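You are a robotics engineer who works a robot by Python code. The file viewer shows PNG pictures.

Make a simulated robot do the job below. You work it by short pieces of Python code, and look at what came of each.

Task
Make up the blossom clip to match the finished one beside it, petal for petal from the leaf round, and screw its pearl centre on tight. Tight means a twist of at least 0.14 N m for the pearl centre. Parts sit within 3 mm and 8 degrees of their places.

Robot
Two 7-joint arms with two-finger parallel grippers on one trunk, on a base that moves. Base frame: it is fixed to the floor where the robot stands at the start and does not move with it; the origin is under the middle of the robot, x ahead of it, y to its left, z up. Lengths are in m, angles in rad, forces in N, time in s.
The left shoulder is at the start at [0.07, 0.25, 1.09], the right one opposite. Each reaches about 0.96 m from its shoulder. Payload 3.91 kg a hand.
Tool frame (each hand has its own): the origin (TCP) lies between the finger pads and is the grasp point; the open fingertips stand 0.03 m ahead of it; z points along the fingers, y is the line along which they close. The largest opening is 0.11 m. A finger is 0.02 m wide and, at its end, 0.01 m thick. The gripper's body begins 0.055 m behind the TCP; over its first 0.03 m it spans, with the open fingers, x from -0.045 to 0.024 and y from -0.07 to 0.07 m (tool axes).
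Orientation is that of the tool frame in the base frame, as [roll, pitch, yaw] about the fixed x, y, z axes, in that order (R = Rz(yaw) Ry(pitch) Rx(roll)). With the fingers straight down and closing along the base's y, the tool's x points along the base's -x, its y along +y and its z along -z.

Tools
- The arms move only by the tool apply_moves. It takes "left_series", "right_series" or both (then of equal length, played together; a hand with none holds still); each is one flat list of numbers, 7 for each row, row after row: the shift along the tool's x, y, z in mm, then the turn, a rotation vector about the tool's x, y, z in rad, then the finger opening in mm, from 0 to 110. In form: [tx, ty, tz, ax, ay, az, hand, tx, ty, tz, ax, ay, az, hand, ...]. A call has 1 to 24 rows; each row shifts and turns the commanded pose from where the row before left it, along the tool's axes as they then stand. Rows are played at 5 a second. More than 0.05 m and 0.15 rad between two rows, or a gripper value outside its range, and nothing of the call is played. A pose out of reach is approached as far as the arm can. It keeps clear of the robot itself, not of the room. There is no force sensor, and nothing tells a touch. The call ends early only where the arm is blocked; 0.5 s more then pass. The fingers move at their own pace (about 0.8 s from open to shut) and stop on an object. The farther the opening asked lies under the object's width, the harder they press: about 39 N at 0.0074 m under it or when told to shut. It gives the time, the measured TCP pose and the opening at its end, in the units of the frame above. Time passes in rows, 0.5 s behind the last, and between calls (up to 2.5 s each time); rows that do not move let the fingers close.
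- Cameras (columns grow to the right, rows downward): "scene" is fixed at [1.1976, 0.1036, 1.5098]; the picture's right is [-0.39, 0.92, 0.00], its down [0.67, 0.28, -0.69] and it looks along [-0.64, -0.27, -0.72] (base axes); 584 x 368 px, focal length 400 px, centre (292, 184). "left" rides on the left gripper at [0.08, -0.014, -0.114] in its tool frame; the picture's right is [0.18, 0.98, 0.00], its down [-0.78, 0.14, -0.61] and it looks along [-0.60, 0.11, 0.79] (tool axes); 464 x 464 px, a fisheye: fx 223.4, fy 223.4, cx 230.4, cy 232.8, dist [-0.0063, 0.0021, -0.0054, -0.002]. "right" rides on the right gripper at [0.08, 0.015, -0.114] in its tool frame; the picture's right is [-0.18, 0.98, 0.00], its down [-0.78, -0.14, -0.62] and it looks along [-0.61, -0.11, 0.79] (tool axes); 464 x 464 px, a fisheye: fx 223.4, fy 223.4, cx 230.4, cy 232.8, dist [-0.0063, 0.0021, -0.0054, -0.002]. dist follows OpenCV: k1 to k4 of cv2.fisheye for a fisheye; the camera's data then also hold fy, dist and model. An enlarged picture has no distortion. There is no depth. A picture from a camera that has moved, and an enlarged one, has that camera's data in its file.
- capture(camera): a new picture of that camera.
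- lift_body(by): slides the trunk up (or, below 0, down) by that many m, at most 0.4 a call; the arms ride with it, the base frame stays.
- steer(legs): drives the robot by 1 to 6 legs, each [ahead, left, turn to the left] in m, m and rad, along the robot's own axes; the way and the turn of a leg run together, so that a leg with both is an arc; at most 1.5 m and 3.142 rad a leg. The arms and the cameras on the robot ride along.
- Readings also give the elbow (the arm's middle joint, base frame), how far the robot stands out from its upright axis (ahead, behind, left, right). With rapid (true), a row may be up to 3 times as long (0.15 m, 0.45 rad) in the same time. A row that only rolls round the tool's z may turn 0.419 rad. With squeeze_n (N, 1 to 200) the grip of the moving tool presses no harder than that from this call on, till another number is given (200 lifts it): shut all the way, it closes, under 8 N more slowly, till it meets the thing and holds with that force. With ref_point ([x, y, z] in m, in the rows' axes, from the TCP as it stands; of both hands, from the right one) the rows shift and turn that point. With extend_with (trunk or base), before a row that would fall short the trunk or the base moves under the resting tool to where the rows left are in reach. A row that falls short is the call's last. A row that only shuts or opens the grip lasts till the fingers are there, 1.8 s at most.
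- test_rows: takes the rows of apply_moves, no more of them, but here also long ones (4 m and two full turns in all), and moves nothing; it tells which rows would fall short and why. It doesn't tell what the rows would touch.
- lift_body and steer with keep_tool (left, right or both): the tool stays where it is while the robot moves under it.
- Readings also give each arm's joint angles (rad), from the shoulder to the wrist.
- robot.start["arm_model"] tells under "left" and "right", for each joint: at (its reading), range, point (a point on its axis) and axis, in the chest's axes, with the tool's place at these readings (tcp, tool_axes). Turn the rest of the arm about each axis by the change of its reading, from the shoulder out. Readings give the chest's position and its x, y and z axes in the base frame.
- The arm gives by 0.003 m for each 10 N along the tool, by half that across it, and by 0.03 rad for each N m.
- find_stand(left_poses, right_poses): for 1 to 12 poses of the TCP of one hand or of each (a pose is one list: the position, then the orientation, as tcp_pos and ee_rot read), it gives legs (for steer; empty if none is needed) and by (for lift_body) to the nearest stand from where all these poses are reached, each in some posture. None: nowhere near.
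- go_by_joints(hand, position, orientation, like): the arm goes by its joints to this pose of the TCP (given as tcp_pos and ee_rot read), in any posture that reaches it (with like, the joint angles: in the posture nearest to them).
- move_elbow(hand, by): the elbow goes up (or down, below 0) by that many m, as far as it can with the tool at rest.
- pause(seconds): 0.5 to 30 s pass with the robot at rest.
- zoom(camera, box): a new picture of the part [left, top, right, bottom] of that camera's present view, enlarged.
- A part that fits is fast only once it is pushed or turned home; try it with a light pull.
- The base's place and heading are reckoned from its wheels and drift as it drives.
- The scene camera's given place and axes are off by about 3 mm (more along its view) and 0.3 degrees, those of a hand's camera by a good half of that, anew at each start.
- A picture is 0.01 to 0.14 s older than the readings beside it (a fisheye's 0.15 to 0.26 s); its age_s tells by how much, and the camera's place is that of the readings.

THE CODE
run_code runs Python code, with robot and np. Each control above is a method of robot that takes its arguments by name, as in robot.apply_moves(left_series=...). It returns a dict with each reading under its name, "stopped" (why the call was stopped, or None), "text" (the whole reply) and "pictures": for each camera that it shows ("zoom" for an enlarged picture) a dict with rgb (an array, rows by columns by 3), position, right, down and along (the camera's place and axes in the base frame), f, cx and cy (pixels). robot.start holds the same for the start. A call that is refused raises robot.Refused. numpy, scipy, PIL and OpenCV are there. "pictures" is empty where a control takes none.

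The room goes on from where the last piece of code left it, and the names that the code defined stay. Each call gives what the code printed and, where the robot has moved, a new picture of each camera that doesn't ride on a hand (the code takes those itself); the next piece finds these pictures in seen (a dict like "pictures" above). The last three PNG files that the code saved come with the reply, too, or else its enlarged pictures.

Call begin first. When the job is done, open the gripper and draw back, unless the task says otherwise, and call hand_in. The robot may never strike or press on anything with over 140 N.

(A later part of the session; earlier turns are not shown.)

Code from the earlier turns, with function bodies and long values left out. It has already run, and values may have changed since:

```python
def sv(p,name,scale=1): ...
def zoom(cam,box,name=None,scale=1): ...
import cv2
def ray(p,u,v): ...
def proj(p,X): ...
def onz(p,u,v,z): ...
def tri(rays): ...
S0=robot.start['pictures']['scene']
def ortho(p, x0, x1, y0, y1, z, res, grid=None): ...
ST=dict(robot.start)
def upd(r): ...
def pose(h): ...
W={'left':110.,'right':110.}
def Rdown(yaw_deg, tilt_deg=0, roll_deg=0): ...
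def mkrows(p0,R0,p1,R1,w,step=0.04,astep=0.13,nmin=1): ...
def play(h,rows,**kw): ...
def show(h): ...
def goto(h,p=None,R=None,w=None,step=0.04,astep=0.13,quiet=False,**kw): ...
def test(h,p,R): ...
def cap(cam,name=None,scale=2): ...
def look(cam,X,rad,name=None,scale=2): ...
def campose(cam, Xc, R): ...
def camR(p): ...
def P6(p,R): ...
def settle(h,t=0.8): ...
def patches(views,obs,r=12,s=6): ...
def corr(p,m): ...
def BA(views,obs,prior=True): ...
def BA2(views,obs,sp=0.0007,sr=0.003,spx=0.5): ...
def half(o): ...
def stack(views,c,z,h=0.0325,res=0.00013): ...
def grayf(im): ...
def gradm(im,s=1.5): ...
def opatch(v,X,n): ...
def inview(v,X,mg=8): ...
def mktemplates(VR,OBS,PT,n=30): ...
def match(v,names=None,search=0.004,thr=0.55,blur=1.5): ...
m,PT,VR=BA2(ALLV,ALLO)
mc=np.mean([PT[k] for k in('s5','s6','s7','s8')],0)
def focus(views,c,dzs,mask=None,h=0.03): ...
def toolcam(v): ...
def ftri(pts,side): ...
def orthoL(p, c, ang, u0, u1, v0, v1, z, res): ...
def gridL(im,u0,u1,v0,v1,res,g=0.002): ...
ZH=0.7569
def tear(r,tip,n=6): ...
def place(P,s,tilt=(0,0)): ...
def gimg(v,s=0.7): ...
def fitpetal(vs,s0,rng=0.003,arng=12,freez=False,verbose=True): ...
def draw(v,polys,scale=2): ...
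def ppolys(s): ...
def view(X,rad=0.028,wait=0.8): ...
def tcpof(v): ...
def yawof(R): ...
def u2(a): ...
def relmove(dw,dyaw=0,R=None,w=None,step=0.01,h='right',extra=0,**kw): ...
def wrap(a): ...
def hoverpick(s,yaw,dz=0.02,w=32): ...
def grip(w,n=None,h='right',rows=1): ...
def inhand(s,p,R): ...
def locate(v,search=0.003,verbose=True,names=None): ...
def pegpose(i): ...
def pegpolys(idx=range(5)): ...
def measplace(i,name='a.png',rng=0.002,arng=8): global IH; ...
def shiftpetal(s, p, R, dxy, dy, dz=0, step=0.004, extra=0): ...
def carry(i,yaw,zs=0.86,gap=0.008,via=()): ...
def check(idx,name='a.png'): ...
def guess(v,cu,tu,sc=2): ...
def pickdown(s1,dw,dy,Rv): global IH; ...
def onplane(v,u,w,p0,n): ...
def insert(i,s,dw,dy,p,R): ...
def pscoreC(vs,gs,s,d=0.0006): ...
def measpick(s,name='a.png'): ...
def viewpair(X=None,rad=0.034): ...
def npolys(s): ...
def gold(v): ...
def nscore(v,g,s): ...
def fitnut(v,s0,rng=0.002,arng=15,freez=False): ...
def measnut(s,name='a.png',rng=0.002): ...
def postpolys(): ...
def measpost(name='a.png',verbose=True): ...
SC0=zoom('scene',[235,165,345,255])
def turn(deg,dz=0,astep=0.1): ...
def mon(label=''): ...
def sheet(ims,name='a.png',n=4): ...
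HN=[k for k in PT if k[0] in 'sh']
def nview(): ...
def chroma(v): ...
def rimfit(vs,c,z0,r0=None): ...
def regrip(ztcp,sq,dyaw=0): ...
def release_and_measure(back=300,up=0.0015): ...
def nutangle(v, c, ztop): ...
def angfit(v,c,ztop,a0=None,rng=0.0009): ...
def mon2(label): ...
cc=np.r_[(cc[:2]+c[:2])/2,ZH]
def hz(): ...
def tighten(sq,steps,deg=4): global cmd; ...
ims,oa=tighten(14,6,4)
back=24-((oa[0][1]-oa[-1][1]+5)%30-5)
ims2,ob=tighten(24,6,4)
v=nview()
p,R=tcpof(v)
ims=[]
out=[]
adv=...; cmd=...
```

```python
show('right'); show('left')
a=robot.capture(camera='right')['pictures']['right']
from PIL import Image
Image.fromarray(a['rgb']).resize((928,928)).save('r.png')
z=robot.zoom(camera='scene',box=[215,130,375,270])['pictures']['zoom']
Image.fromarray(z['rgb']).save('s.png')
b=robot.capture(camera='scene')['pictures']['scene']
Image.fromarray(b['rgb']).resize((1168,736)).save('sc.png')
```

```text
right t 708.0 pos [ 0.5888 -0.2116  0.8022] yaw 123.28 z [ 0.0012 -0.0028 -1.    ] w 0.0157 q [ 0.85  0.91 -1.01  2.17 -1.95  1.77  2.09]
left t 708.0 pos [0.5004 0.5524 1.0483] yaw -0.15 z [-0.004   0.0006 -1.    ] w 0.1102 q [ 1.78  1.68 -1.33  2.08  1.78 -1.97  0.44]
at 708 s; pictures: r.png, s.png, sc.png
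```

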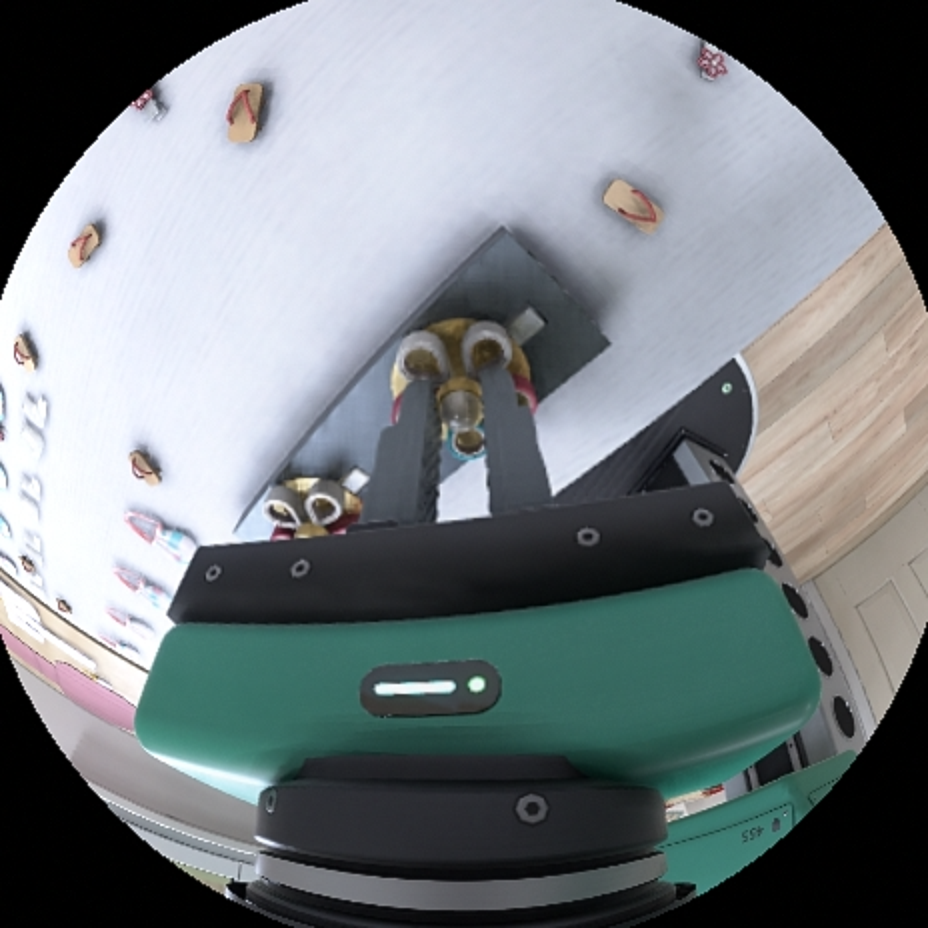

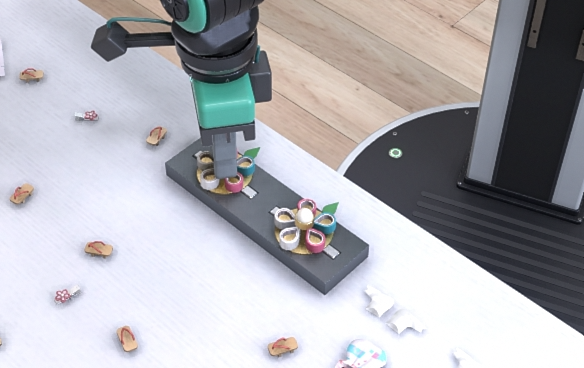

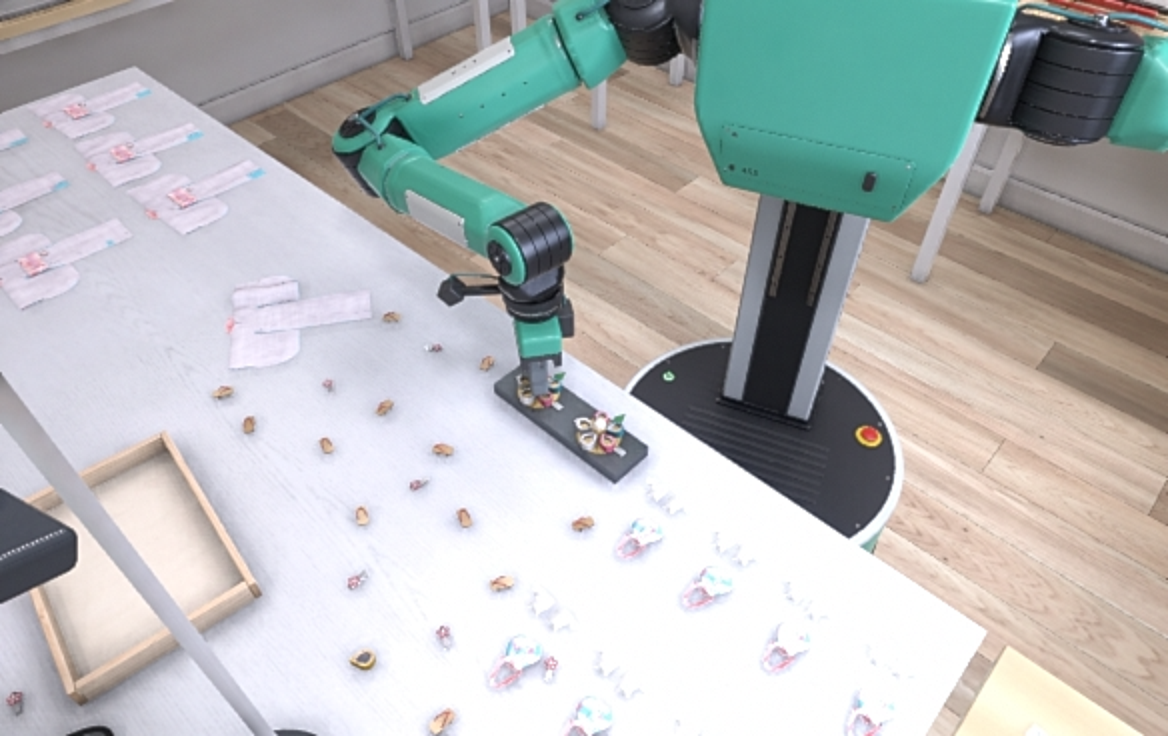

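```python
ims=[];log=[]
im,y,s=mon2('start'); ims.append(im)
print('cmd',cmd)
off0=wrap(y-yawof(pose('right')[1]))
play('right',[[0,0,0.6,0,0,0,W['right']]]*2+[[0,0,0,0,0,0,W['right']]])
show('right')
im,y,s=mon2('press'); ims.append(im)
for k in range(1,5):
    r=turn(4,0,astep=0.035); cmd-=4
    im,y,s=mon2('p %d'%(4*k)); ims.append(im)
    off=wrap(y-yawof(pose('right')[1]))
    print('   holder off',round(off,2),'read-cmd',round(wrap(yawof(pose('right')[1])-cmd),2),r['stopped'])
    if r['stopped'] or abs(off-off0)>1.5: break
sheet(ims,'t.png',3)
```

```text
start hand 123.97 (raw 123.32 read 123.16) nut 14.8 (1.23) lag -4.2 tcp [ 0.  -0.2 44.7] leaf None w 0.0157 q7 2.091
cmd -236.86859589523596
right t 709.5 pos [ 0.5888 -0.2114  0.8019] yaw 123.11 z [-0.0006  0.002  -1.    ] w 0.0157 q [ 0.85  0.91 -1.01  2.17 -1.94  1.76  2.09]
press hand 123.84 (raw 123.26 read 123.11) nut 15.2 (1.23) lag -3.6 tcp [ 0.  -0.6 44.2] leaf None w 0.0157 q7 2.087
p 4 hand 120.06 (raw 119.37 read 119.44) nut 10.4 (1.21) lag -4.6 tcp [ 0.2 -0.8 43.7] leaf None w 0.0158 q7 2.149
   holder off 0.62 read-cmd 0.31 None
p 8 hand 115.55 (raw 115.57 read 115.54) nut 6.7 (1.18) lag -3.9 tcp [ 1.5 -1.2 45.9] leaf [0.5 2.4] w 0.0158 q7 2.218
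   holder off 0.01 read-cmd 0.41 None
p 12 hand 111.44 (raw 111.49 read 111.42) nut 1.8 (1.21) lag -4.6 tcp [ 1.3 -0.8 45. ] leaf [0.6 2.2] w 0.0158 q7 2.29
   holder off 0.03 read-cmd 0.29 None
p 16 hand 107.50 (raw 107.44 read 107.35) nut 29.3 (1.20) lag -3.2 tcp [ 1.  -1.  44.9] leaf [0.7 1.9] w 0.0158 q7 2.358
   holder off 0.15 read-cmd 0.22 None
at 716 s; pictures: scene, t.png
```

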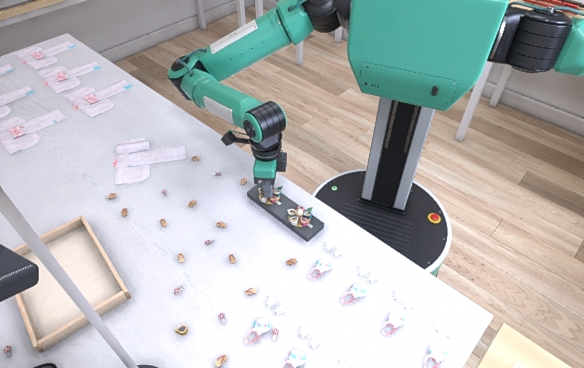

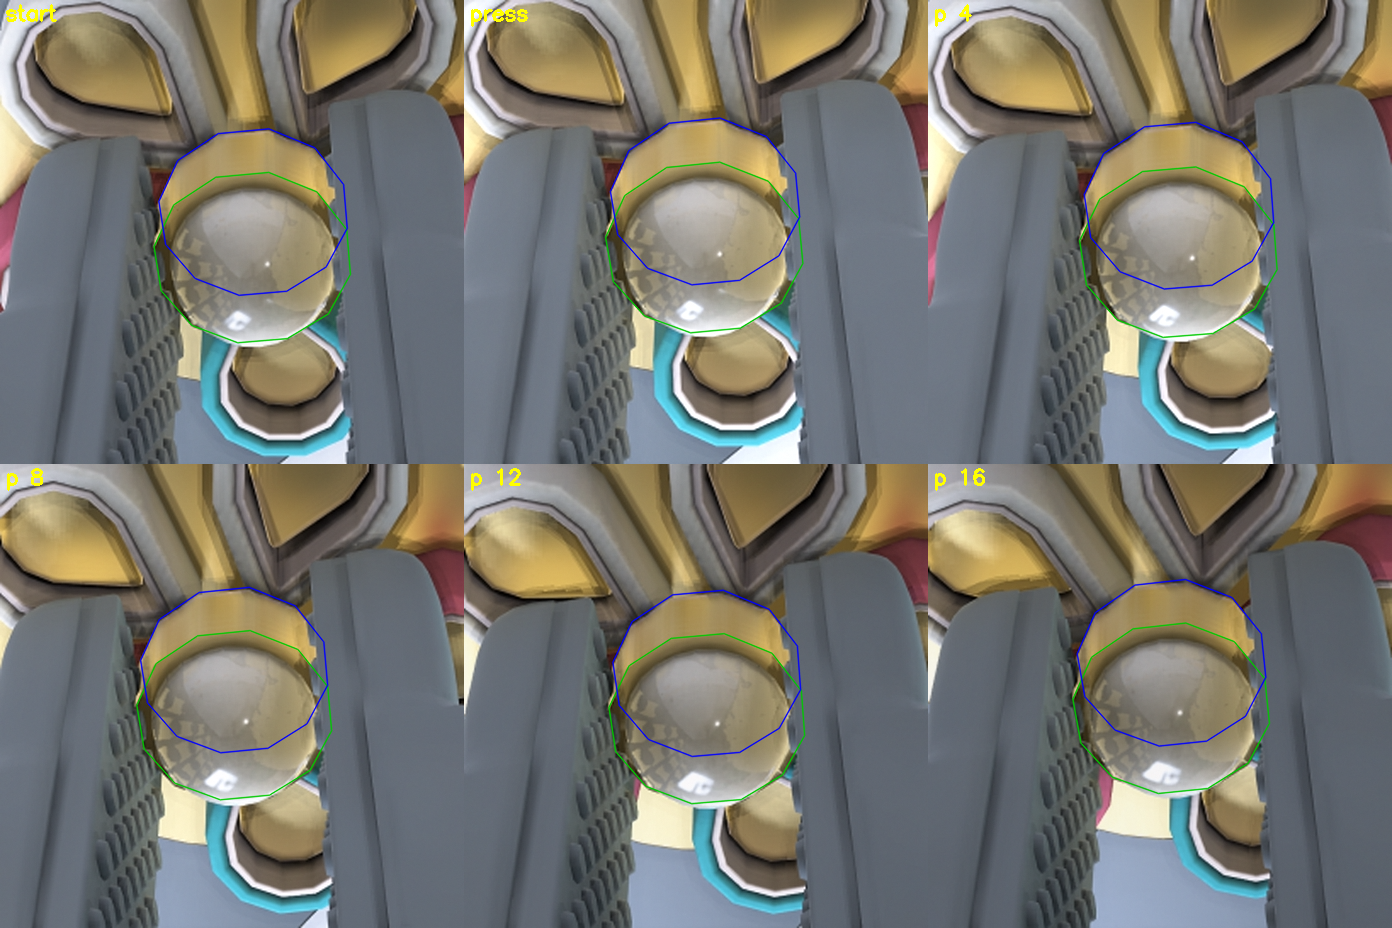

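```python
z=zoom('scene',[235,165,345,255])
a=SC0['rgb'] if isinstance(SC0,dict) else SC0
b=z['rgb']; print(a.shape,b.shape)
ga=cv2.cvtColor(a,cv2.COLOR_RGB2GRAY); gb=cv2.cvtColor(b,cv2.COLOR_RGB2GRAY)
mix=np.dstack([ga,gb,gb])
Image.fromarray(np.hstack([b,mix])).resize((2*b.shape[1]*3//2,b.shape[0]*3//2)).save('h.png')
SC1=z
print(HN, {k:np.round(PT[k],4) for k in PT})
```

```text
(368, 584, 3) (368, 584, 3)
['h1', 'h2', 'h3', 'h4', 's1', 's2', 's3', 's4', 's5', 's6', 's7', 's8'] {'b3': array([ 0.6152, -0.054 ,  0.7387]), 'h1': array([ 0.5426, -0.251 ,  0.7568]), 'h2': array([ 0.5986, -0.2716,  0.7568]), 'h3': array([ 0.6152, -0.054 ,  0.7569]), 'h4': array([ 0.6712, -0.0749,  0.7569]), 'l2': array([ 0.5799, -0.0974,  0.7583]), 'lf': array([ 0.5443, -0.1957,  0.7586]), 's1': array([ 0.5694, -0.2481,  0.7569]), 's2': array([ 0.5802, -0.2519,  0.7568]), 's3': array([ 0.5976, -0.1715,  0.7569]), 's4': array([ 0.6083, -0.1754,  0.7569]), 's5': array([ 0.6053, -0.1504,  0.7569]), 's6': array([ 0.6162, -0.1542,  0.7568]), 's7': array([ 0.6336, -0.0738,  0.7569]), 's8': array([ 0.6445, -0.0778,  0.7568])}
at 716 s; pictures: h.png
```

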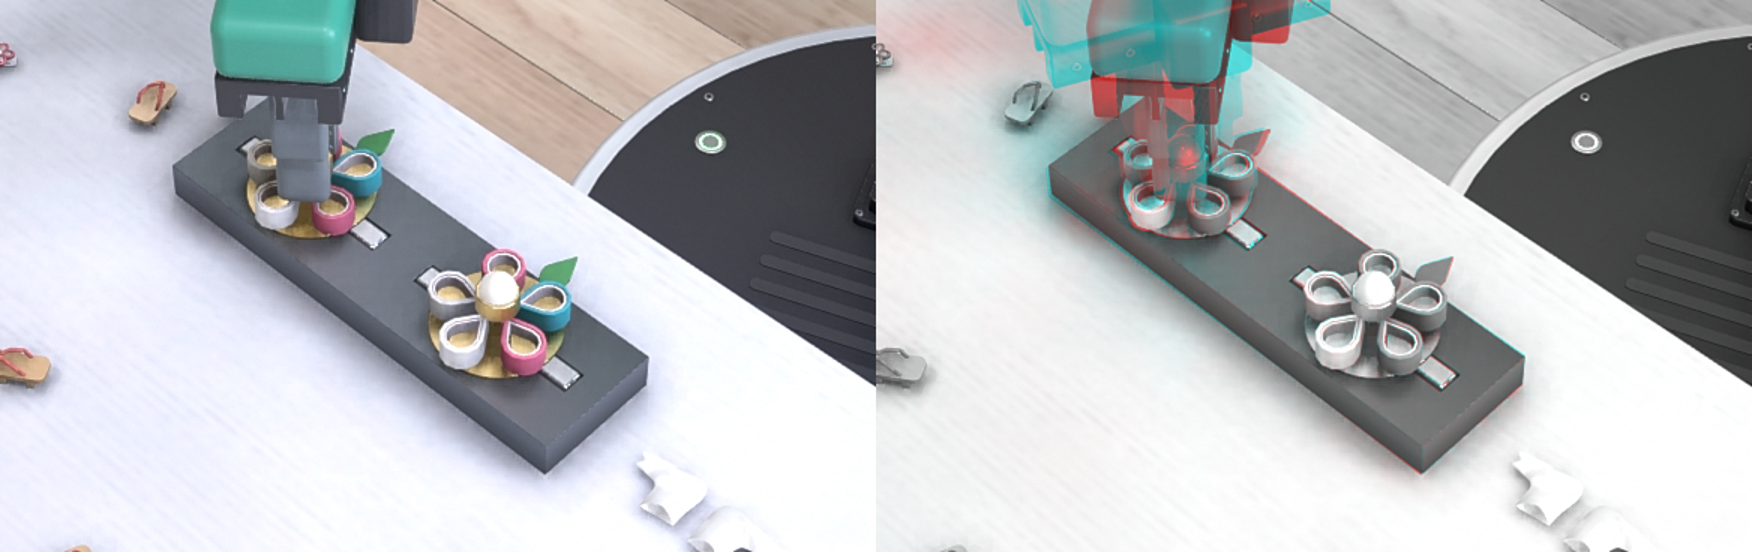

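```python
def holder_shift():
    z=zoom('scene',[235,165,345,255])
    ga=cv2.cvtColor(SC0['rgb'],cv2.COLOR_RGB2GRAY).astype(np.float32); gb=cv2.cvtColor(z['rgb'],cv2.COLOR_RGB2GRAY).astype(np.float32)
    out=[]
    for (u,v,r) in[(335,210,45),(130,120,22)]:
        t=ga[v-r:v+r,u-r:u+r]; S=30
        im=gb[v-r-S:v+r+S,u-r-S:u+r+S]
        m=cv2.matchTemplate(im,t,cv2.TM_CCOEFF_NORMED); j,i=np.unravel_index(m.argmax(),m.shape)
        di=0.5*(m[j,i-1]-m[j,i+1])/(m[j,i-1]-2*m[j,i]+m[j,i+1]); dj=0.5*(m[j-1,i]-m[j+1,i])/(m[j-1,i]-2*m[j,i]+m[j+1,i])
        p0=onz(z,u,v,ZH); p1=onz(z,u+i+di-S,v+j+dj-S,ZH)
        out.append((p0,p1-p0))
    ax=out[0][0]-out[1][0]; d=out[0][1]-out[1][1]
    ang=np.degrees((ax[0]*d[1]-ax[1]*d[0])/(ax[:2]@ax[:2]))
    return ang,np.round(out[0][1][:2]*1000,1),np.round(out[1][1][:2]*1000,1)
print(holder_shift())
ims=[]
for k in range(5,12):
    r=turn(4,0,astep=0.035); cmd-=4
    l0=wrap(yawof(pose('right')[1])-cmd)
    im,y,s=mon2('p %d'%(4*k)); ims.append(im)
    hs=holder_shift()
    print('   lag0 %.2f lag1 %.2f'%(l0,wrap(yawof(pose('right')[1])-cmd)),'holder',hs,r['stopped'])
    if r['stopped'] or abs(hs[0])>2.5: break
sheet(ims,'t.png',4)
```

```text
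(np.float64(-0.7018933816764146), array([ 0., -0.]), array([-1.7,  0.6]))
p 20 hand 103.25 (raw 103.21 read 103.05) nut 25.7 (1.18) lag -2.5 tcp [ 1.3 -1.1 45.4] leaf [0.6 2.2] w 0.0158 q7 2.429
   lag0 0.38 lag1 -0.08 holder (np.float64(-0.6888169151487576), array([ 0., -0.]), array([-1.6,  0.6])) None
p 24 hand 99.63 (raw 99.55 read 99.56) nut 23.7 (1.16) lag -1.0 tcp [ 0.8 -0.9 44.7] leaf [0.7 1.8] w 0.0162 q7 2.496
   lag0 0.83 lag1 0.43 holder (np.float64(-0.6841064257319002), array([ 0.1, -0. ]), array([-1.6,  0.7])) None
p 28 hand 95.89 (raw 95.41 read 95.32) nut 22.4 (1.20) lag 1.6 tcp [ 0.4 -1.1 44.4] leaf [0.3 1.6] w 0.0163 q7 2.564
   lag0 0.70 lag1 0.19 holder (np.float64(-0.6361172769885931), array([ 0.1, -0. ]), array([-1.5,  0.7])) None
p 32 hand 92.04 (raw 91.42 read 91.42) nut 20.6 (1.22) lag 3.6 tcp [-0.1 -1.1 44.3] leaf [0.1 1.4] w 0.0167 q7 2.632
   lag0 0.35 lag1 0.29 holder (np.float64(-0.6579325891518698), array([ 0.1, -0. ]), array([-1.5,  0.7])) None
p 36 hand 88.24 (raw 87.48 read 87.52) nut 19.1 (1.23) lag 5.9 tcp [-0.1 -0.9 44.4] leaf [0.  1.4] w 0.0167 q7 2.698
   lag0 0.57 lag1 0.39 holder (np.float64(-0.6606276520561354), array([ 0.1, -0. ]), array([-1.5,  0.6])) None
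p 40 hand 83.96 (raw 83.27 read 83.34) nut 18.1 (1.18) lag 9.1 tcp [ 0.4 -0.5 44.7] leaf [0.  1.8] w 0.0168 q7 2.768
   lag0 0.27 lag1 0.21 holder (np.float64(-0.6689957778246578), array([ 0.1, -0. ]), array([-1.6,  0.6])) None
p 44 hand 79.91 (raw 79.16 read 79.22) nut 18.3 (1.19) lag 13.4 tcp [-0.2 -0.7 44.4] leaf [0.  1.4] w 0.0166 q7 2.838
   lag0 0.26 lag1 0.09 holder (np.float64(-0.6967039122246406), array([0.1, 0. ]), array([-1.6,  0.5])) None
at 727 s; pictures: scene, t.png
```

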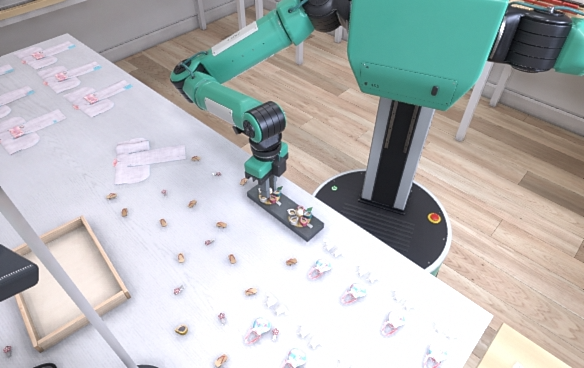

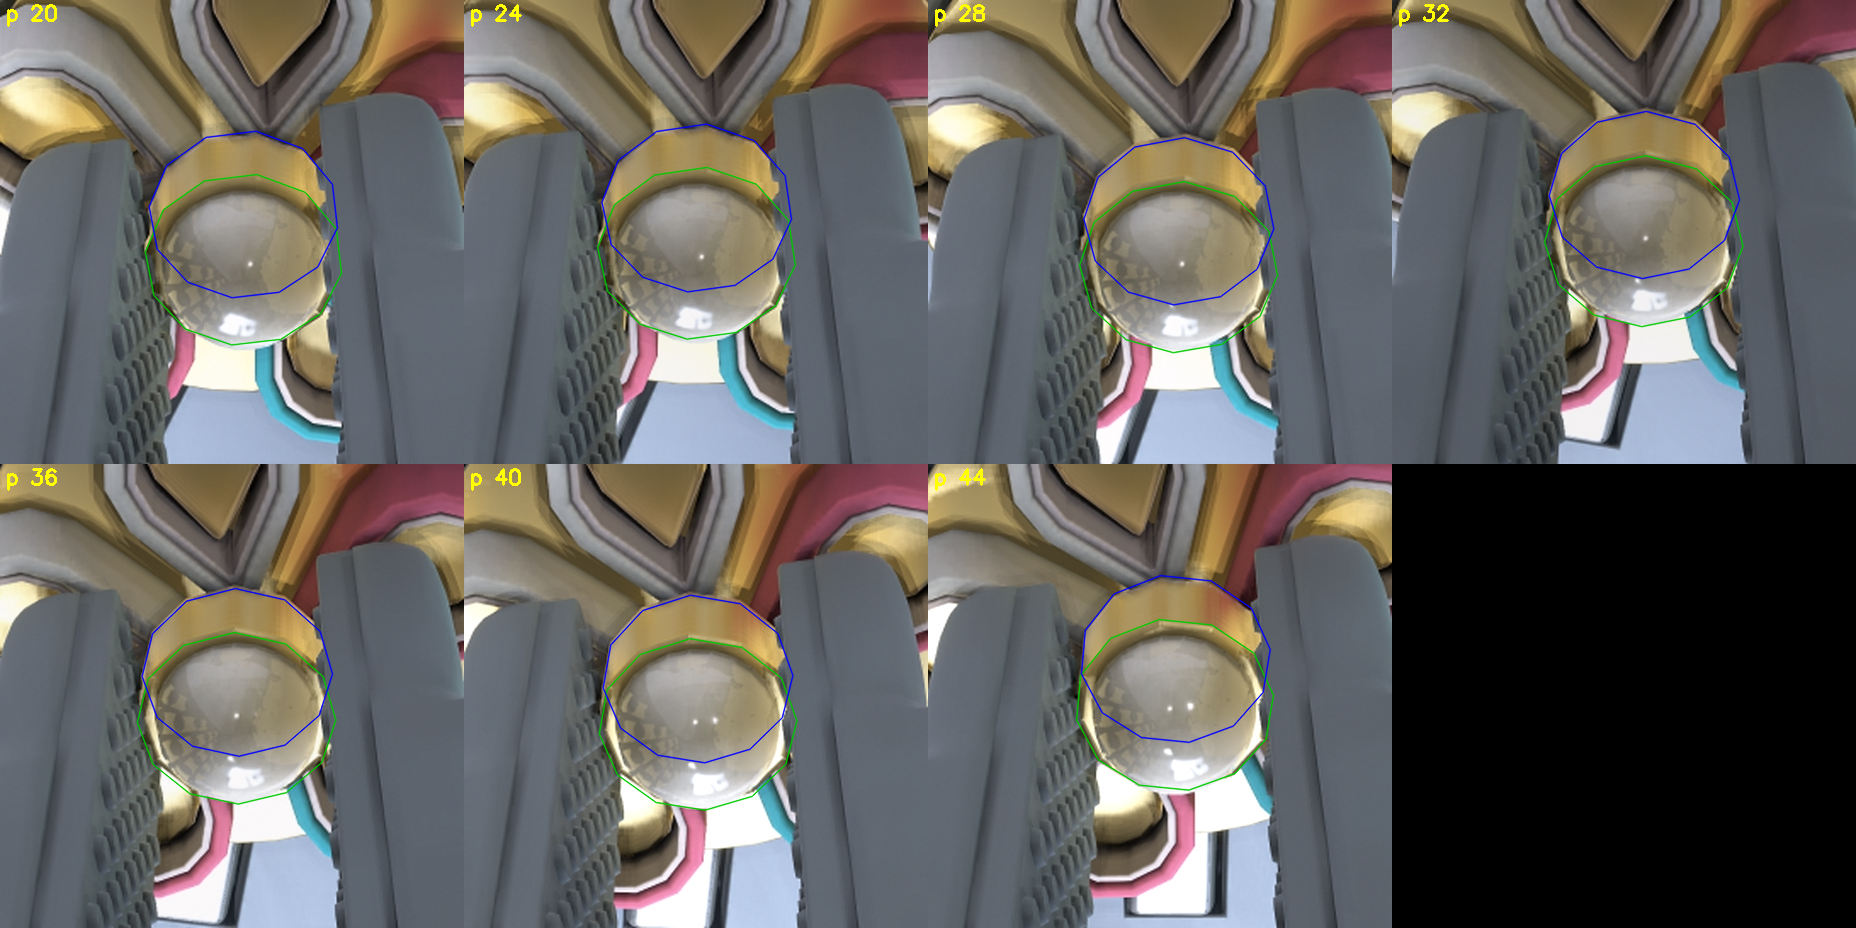

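```python
grip(27); settle('right',0.6); show('right')
im,y,s=mon2('open')
relmove([0,0,0.03],step=0.008); show('right')
v=view(cc+[0,0,0.008],0.05); sv(v,'v.png',2)
z=zoom('scene',[235,165,345,255],'z.png',2)
print(holder_shift())
```

```text
width 0.0269
right t 728.6 pos [ 0.5895 -0.2114  0.8022] yaw 79.10 z [-0.0018 -0.0007 -1.    ] w 0.0269 q [ 0.79  0.88 -0.94  2.17 -1.97  1.81  2.84]
open hand 79.97 (raw 79.17 read 79.22) nut 18.1 (1.24) lag 13.1 tcp [ 0.8 -0.1 44.2] leaf [-0.3  0.9] w 0.0269 q7 2.838
right t 730.7 pos [ 0.5887 -0.2142  0.8308] yaw 79.22 z [-0.0045  0.0009 -1.    ] w 0.0269 q [ 0.83  0.88 -0.9   2.19 -1.91  1.86  2.86]
(np.float64(-0.7850039225423785), array([0.1, 0. ]), array([-1.8,  0.5]))
at 731 s; pictures: scene, v.png, z.png
```

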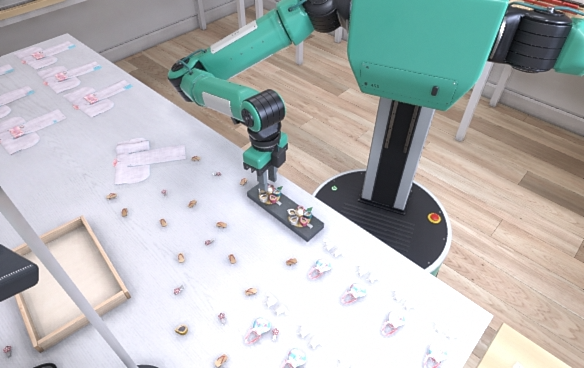

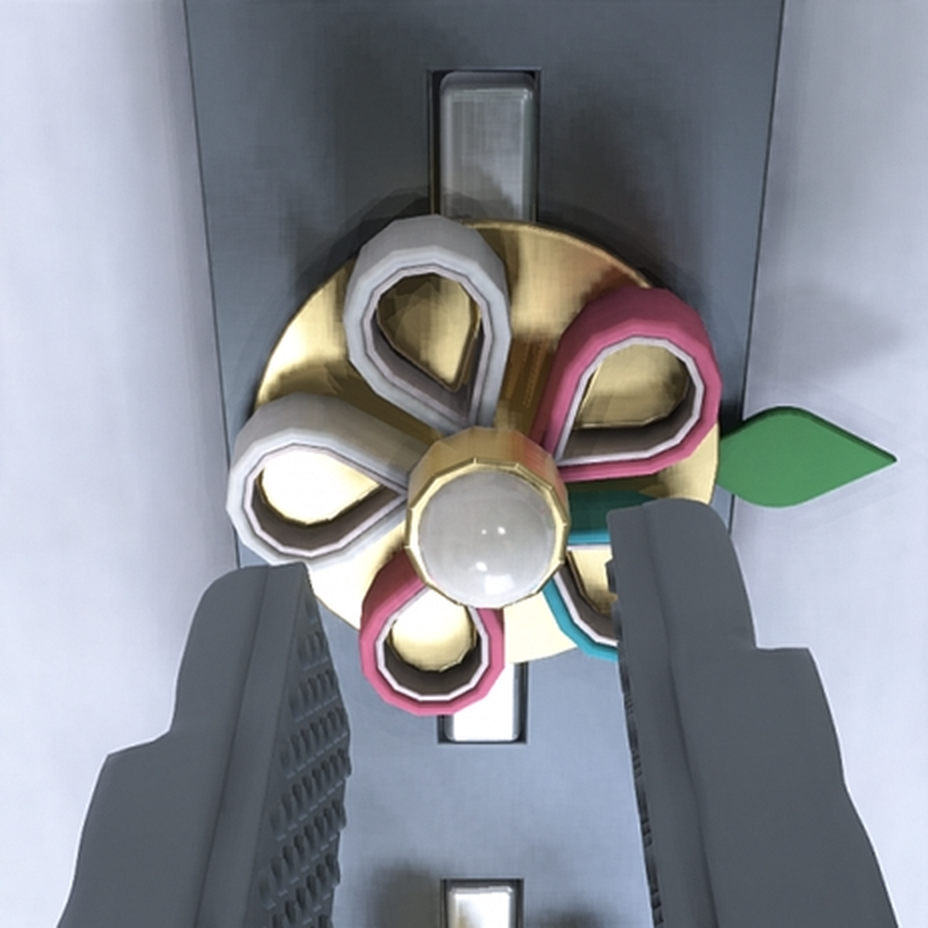

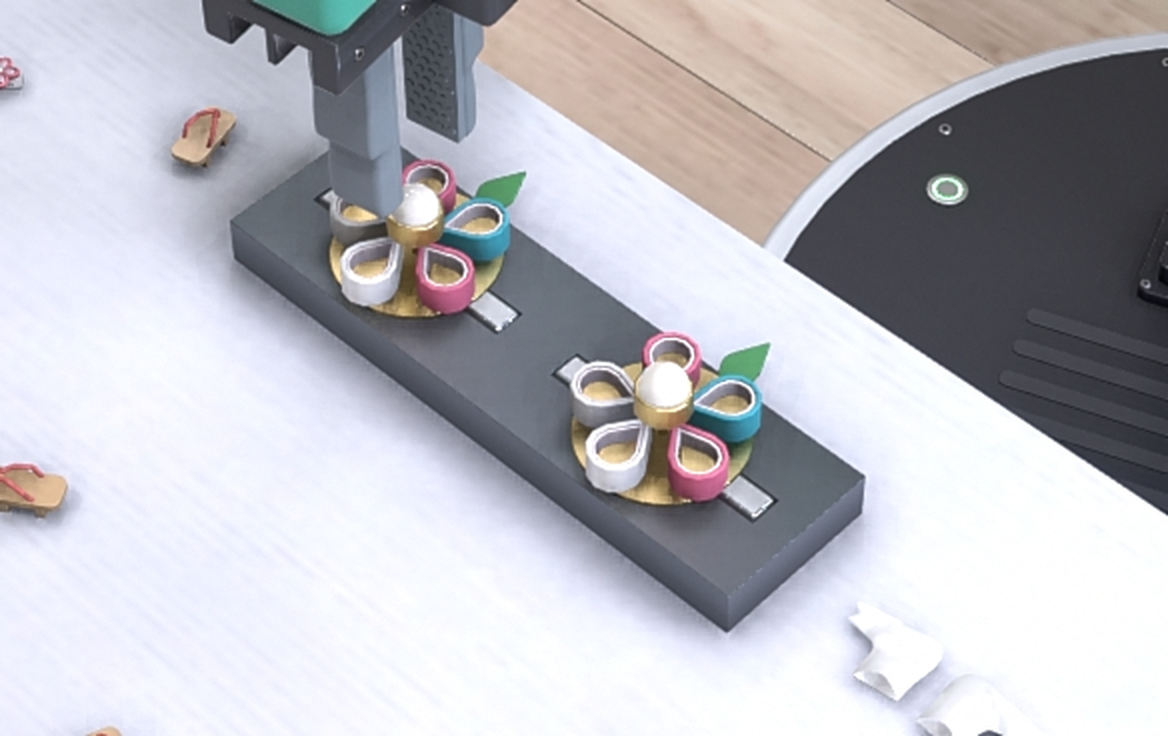

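```python
relmove([0,0,0.04],step=0.02)
grip(110)
p,R=pose('right')
goto('right',p,Rdown(160),astep=0.14)
try:
    mid=(cc+mc)/2
    goto('right',[mid[0]+0.0,mid[1],0.89],Rdown(160))
    v=view(mid+[0,0,0.008],0.10); sv(v,'v.png',2)
except Exception as e: print('err',e)
goto('right',[0.52,-0.33,1.02],Rdown(160))
settle('right',2.0)
z=zoom('scene',[255,170,330,245],'z.png',2)
s=cap('scene')
a=S0['rgb'] if isinstance(S0,dict) else S0
ga=cv2.cvtColor(a,cv2.COLOR_RGB2GRAY); gb=cv2.cvtColor(s['rgb'],cv2.COLOR_RGB2GRAY)
Image.fromarray(np.vstack([a,s['rgb'],np.dstack([ga,gb,gb])])).resize((1168,2208)).save('cmp.png')
```

```text
width 0.1099
right t 735.9 pos [ 0.5888 -0.2123  0.8712] yaw 159.66 z [-0.0011 -0.0002 -1.    ] w 0.1099 q [ 1.1   0.95 -1.12  2.21 -1.75  1.78  1.52]
right t 736.8 pos [ 0.6062 -0.1625  0.8948] yaw 160.23 z [-0.0072 -0.0023 -1.    ] w 0.1099 q [ 1.23  0.81 -1.2   2.14 -1.7   1.8   1.61]
right t 739.3 pos [ 0.5204 -0.3301  1.0168] yaw 159.77 z [-0.0007  0.0009 -1.    ] w 0.1099 q [ 1.41  1.35 -1.02  2.3  -1.32  1.88  1.33]
at 741 s; pictures: scene, v.png, z.png
```

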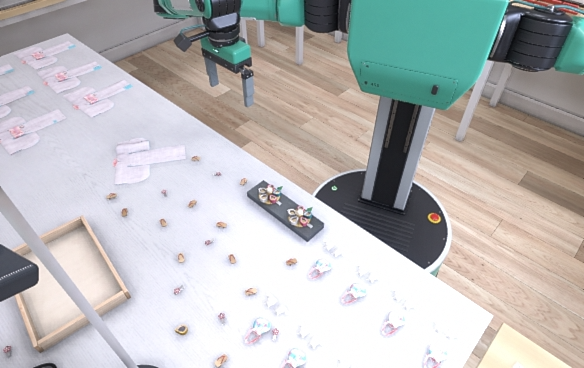

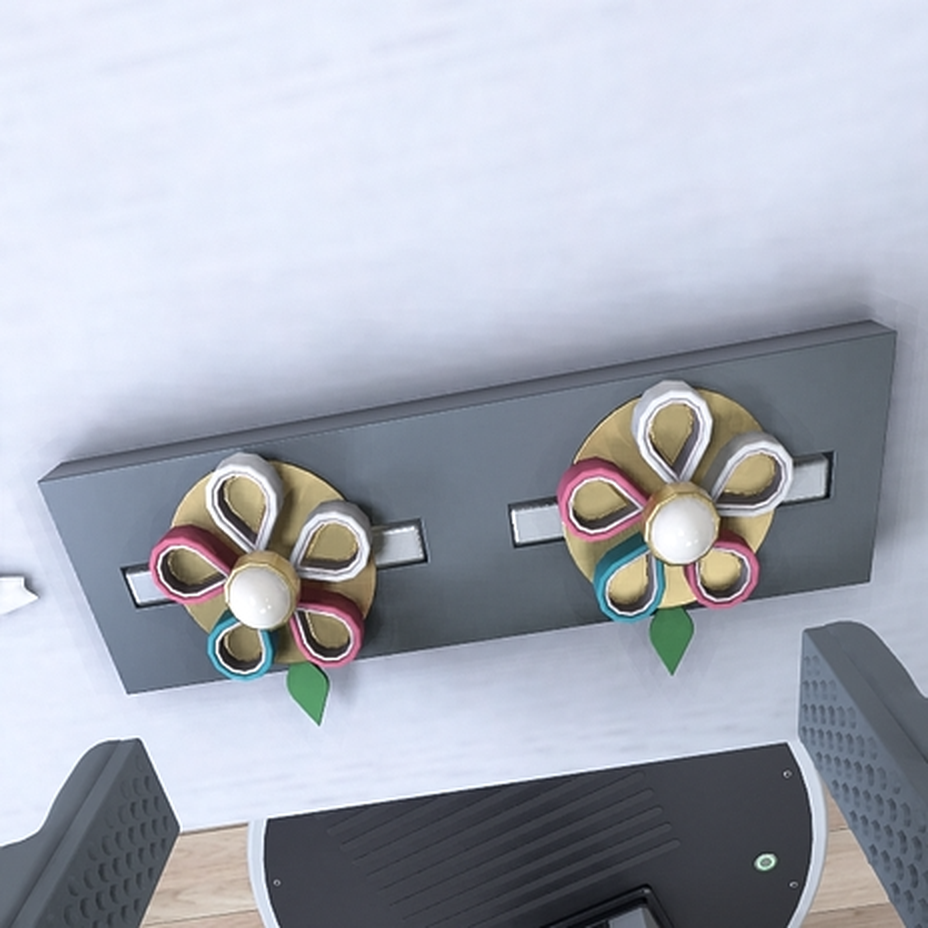

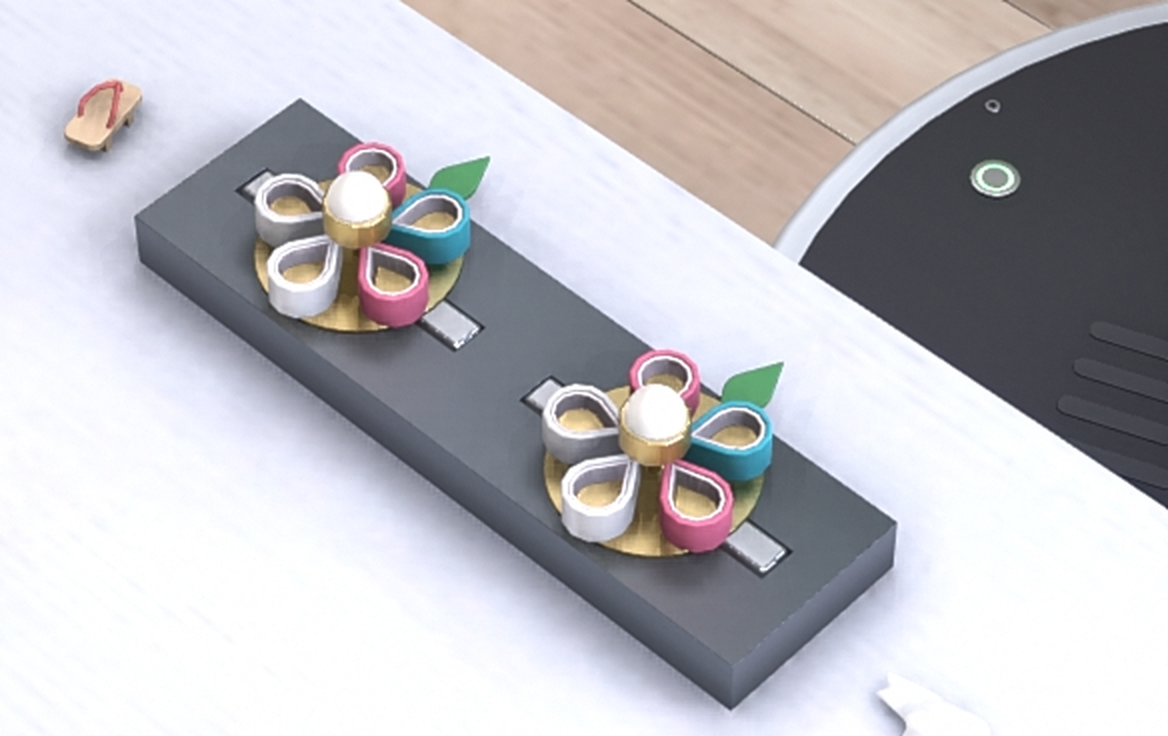

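```python
s=cap('scene'); a=S0['rgb'] if isinstance(S0,dict) else S0
ga=cv2.cvtColor(a,cv2.COLOR_RGB2GRAY); gb=cv2.cvtColor(s['rgb'],cv2.COLOR_RGB2GRAY)
Image.fromarray(a).resize((1168,736),Image.BICUBIC).save('a0.png')
Image.fromarray(np.dstack([ga,gb,gb])).resize((1752,1104),Image.BICUBIC).save('a1.png')
show('right'); show('left')
```

```text
right t 741.3 pos [ 0.5199 -0.33    1.0167] yaw 159.77 z [-0.0015 -0.0011 -1.    ] w 0.1099 q [ 1.41  1.35 -1.02  2.3  -1.32  1.89  1.33]
left t 741.3 pos [0.4997 0.5512 1.0473] yaw -0.15 z [-0.004   0.0026 -1.    ] w 0.1102 q [ 1.78  1.68 -1.33  2.08  1.77 -1.97  0.44]
at 741 s; pictures: a0.png, a1.png
```

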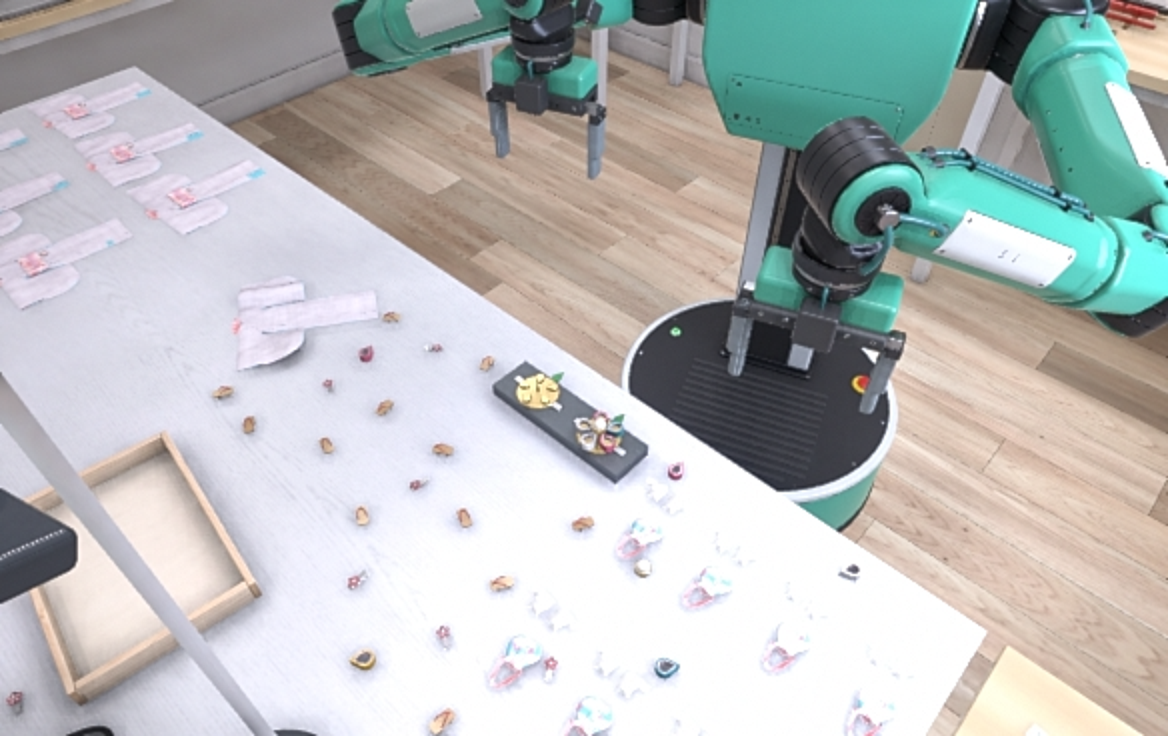

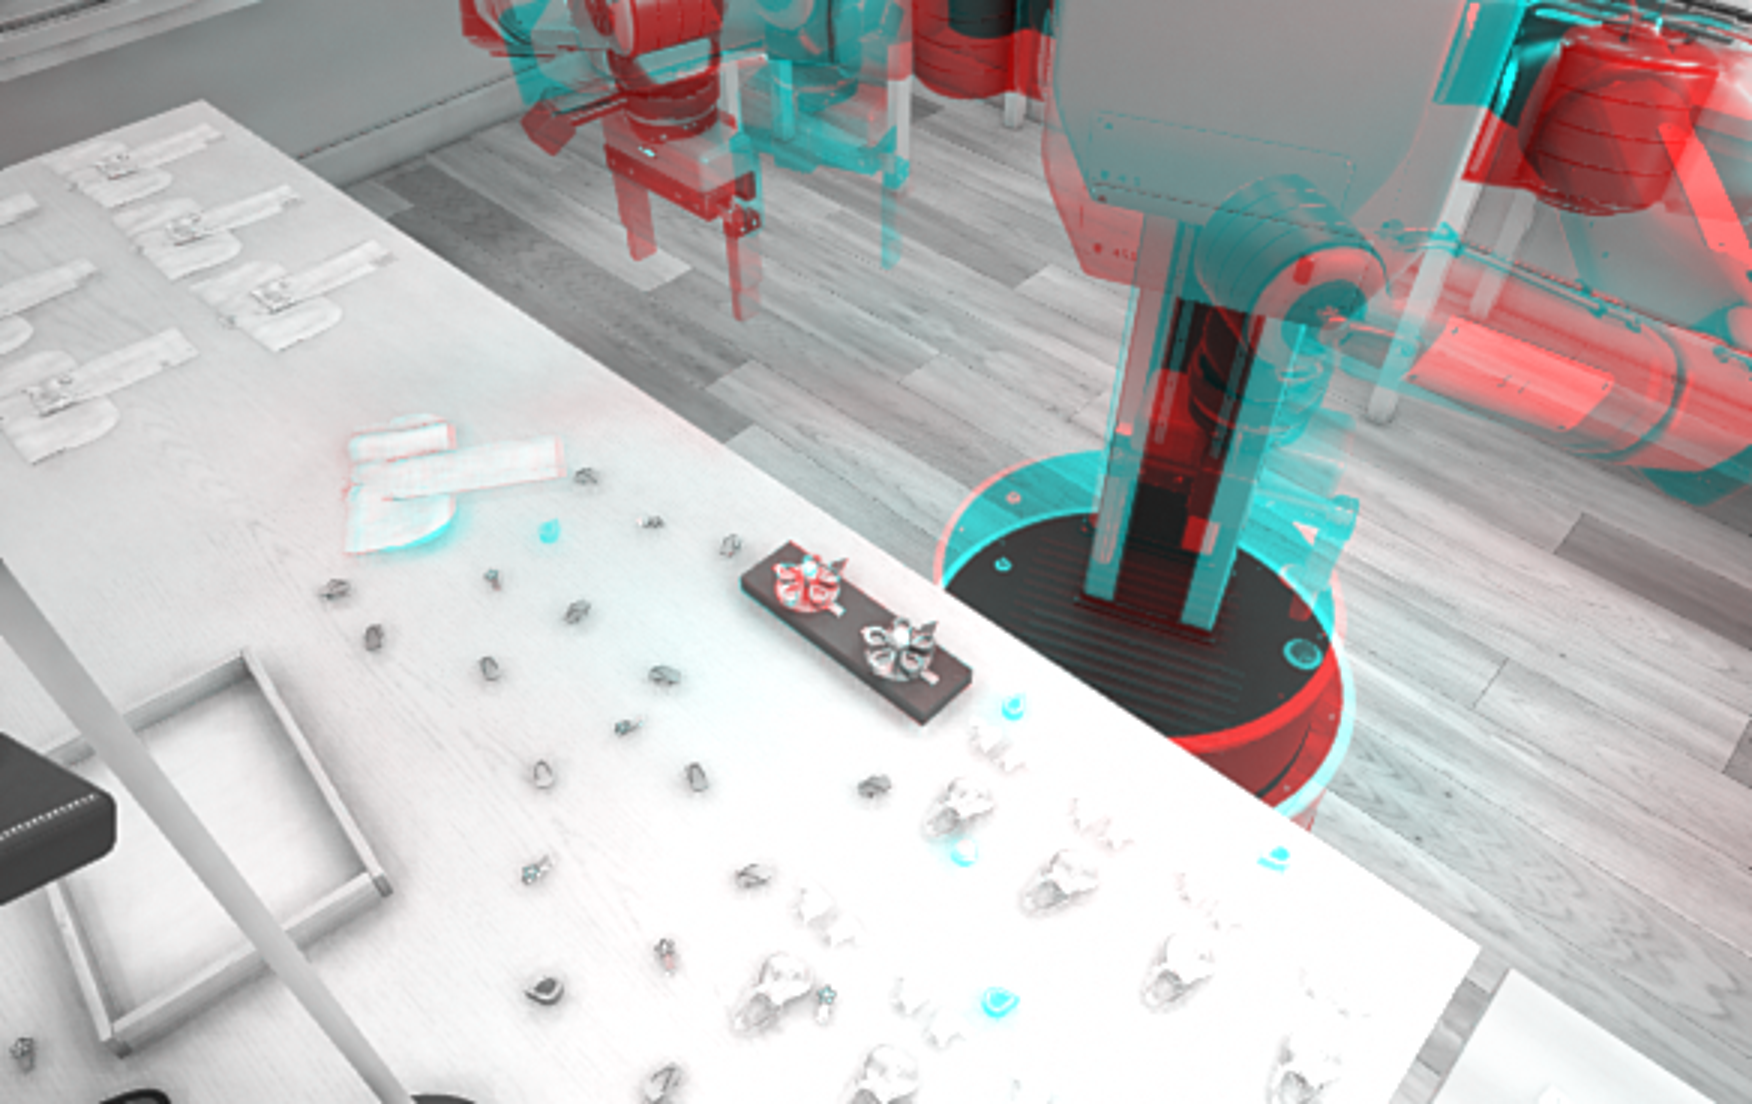

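Request:
hand_in()

```text
Handed in.
```

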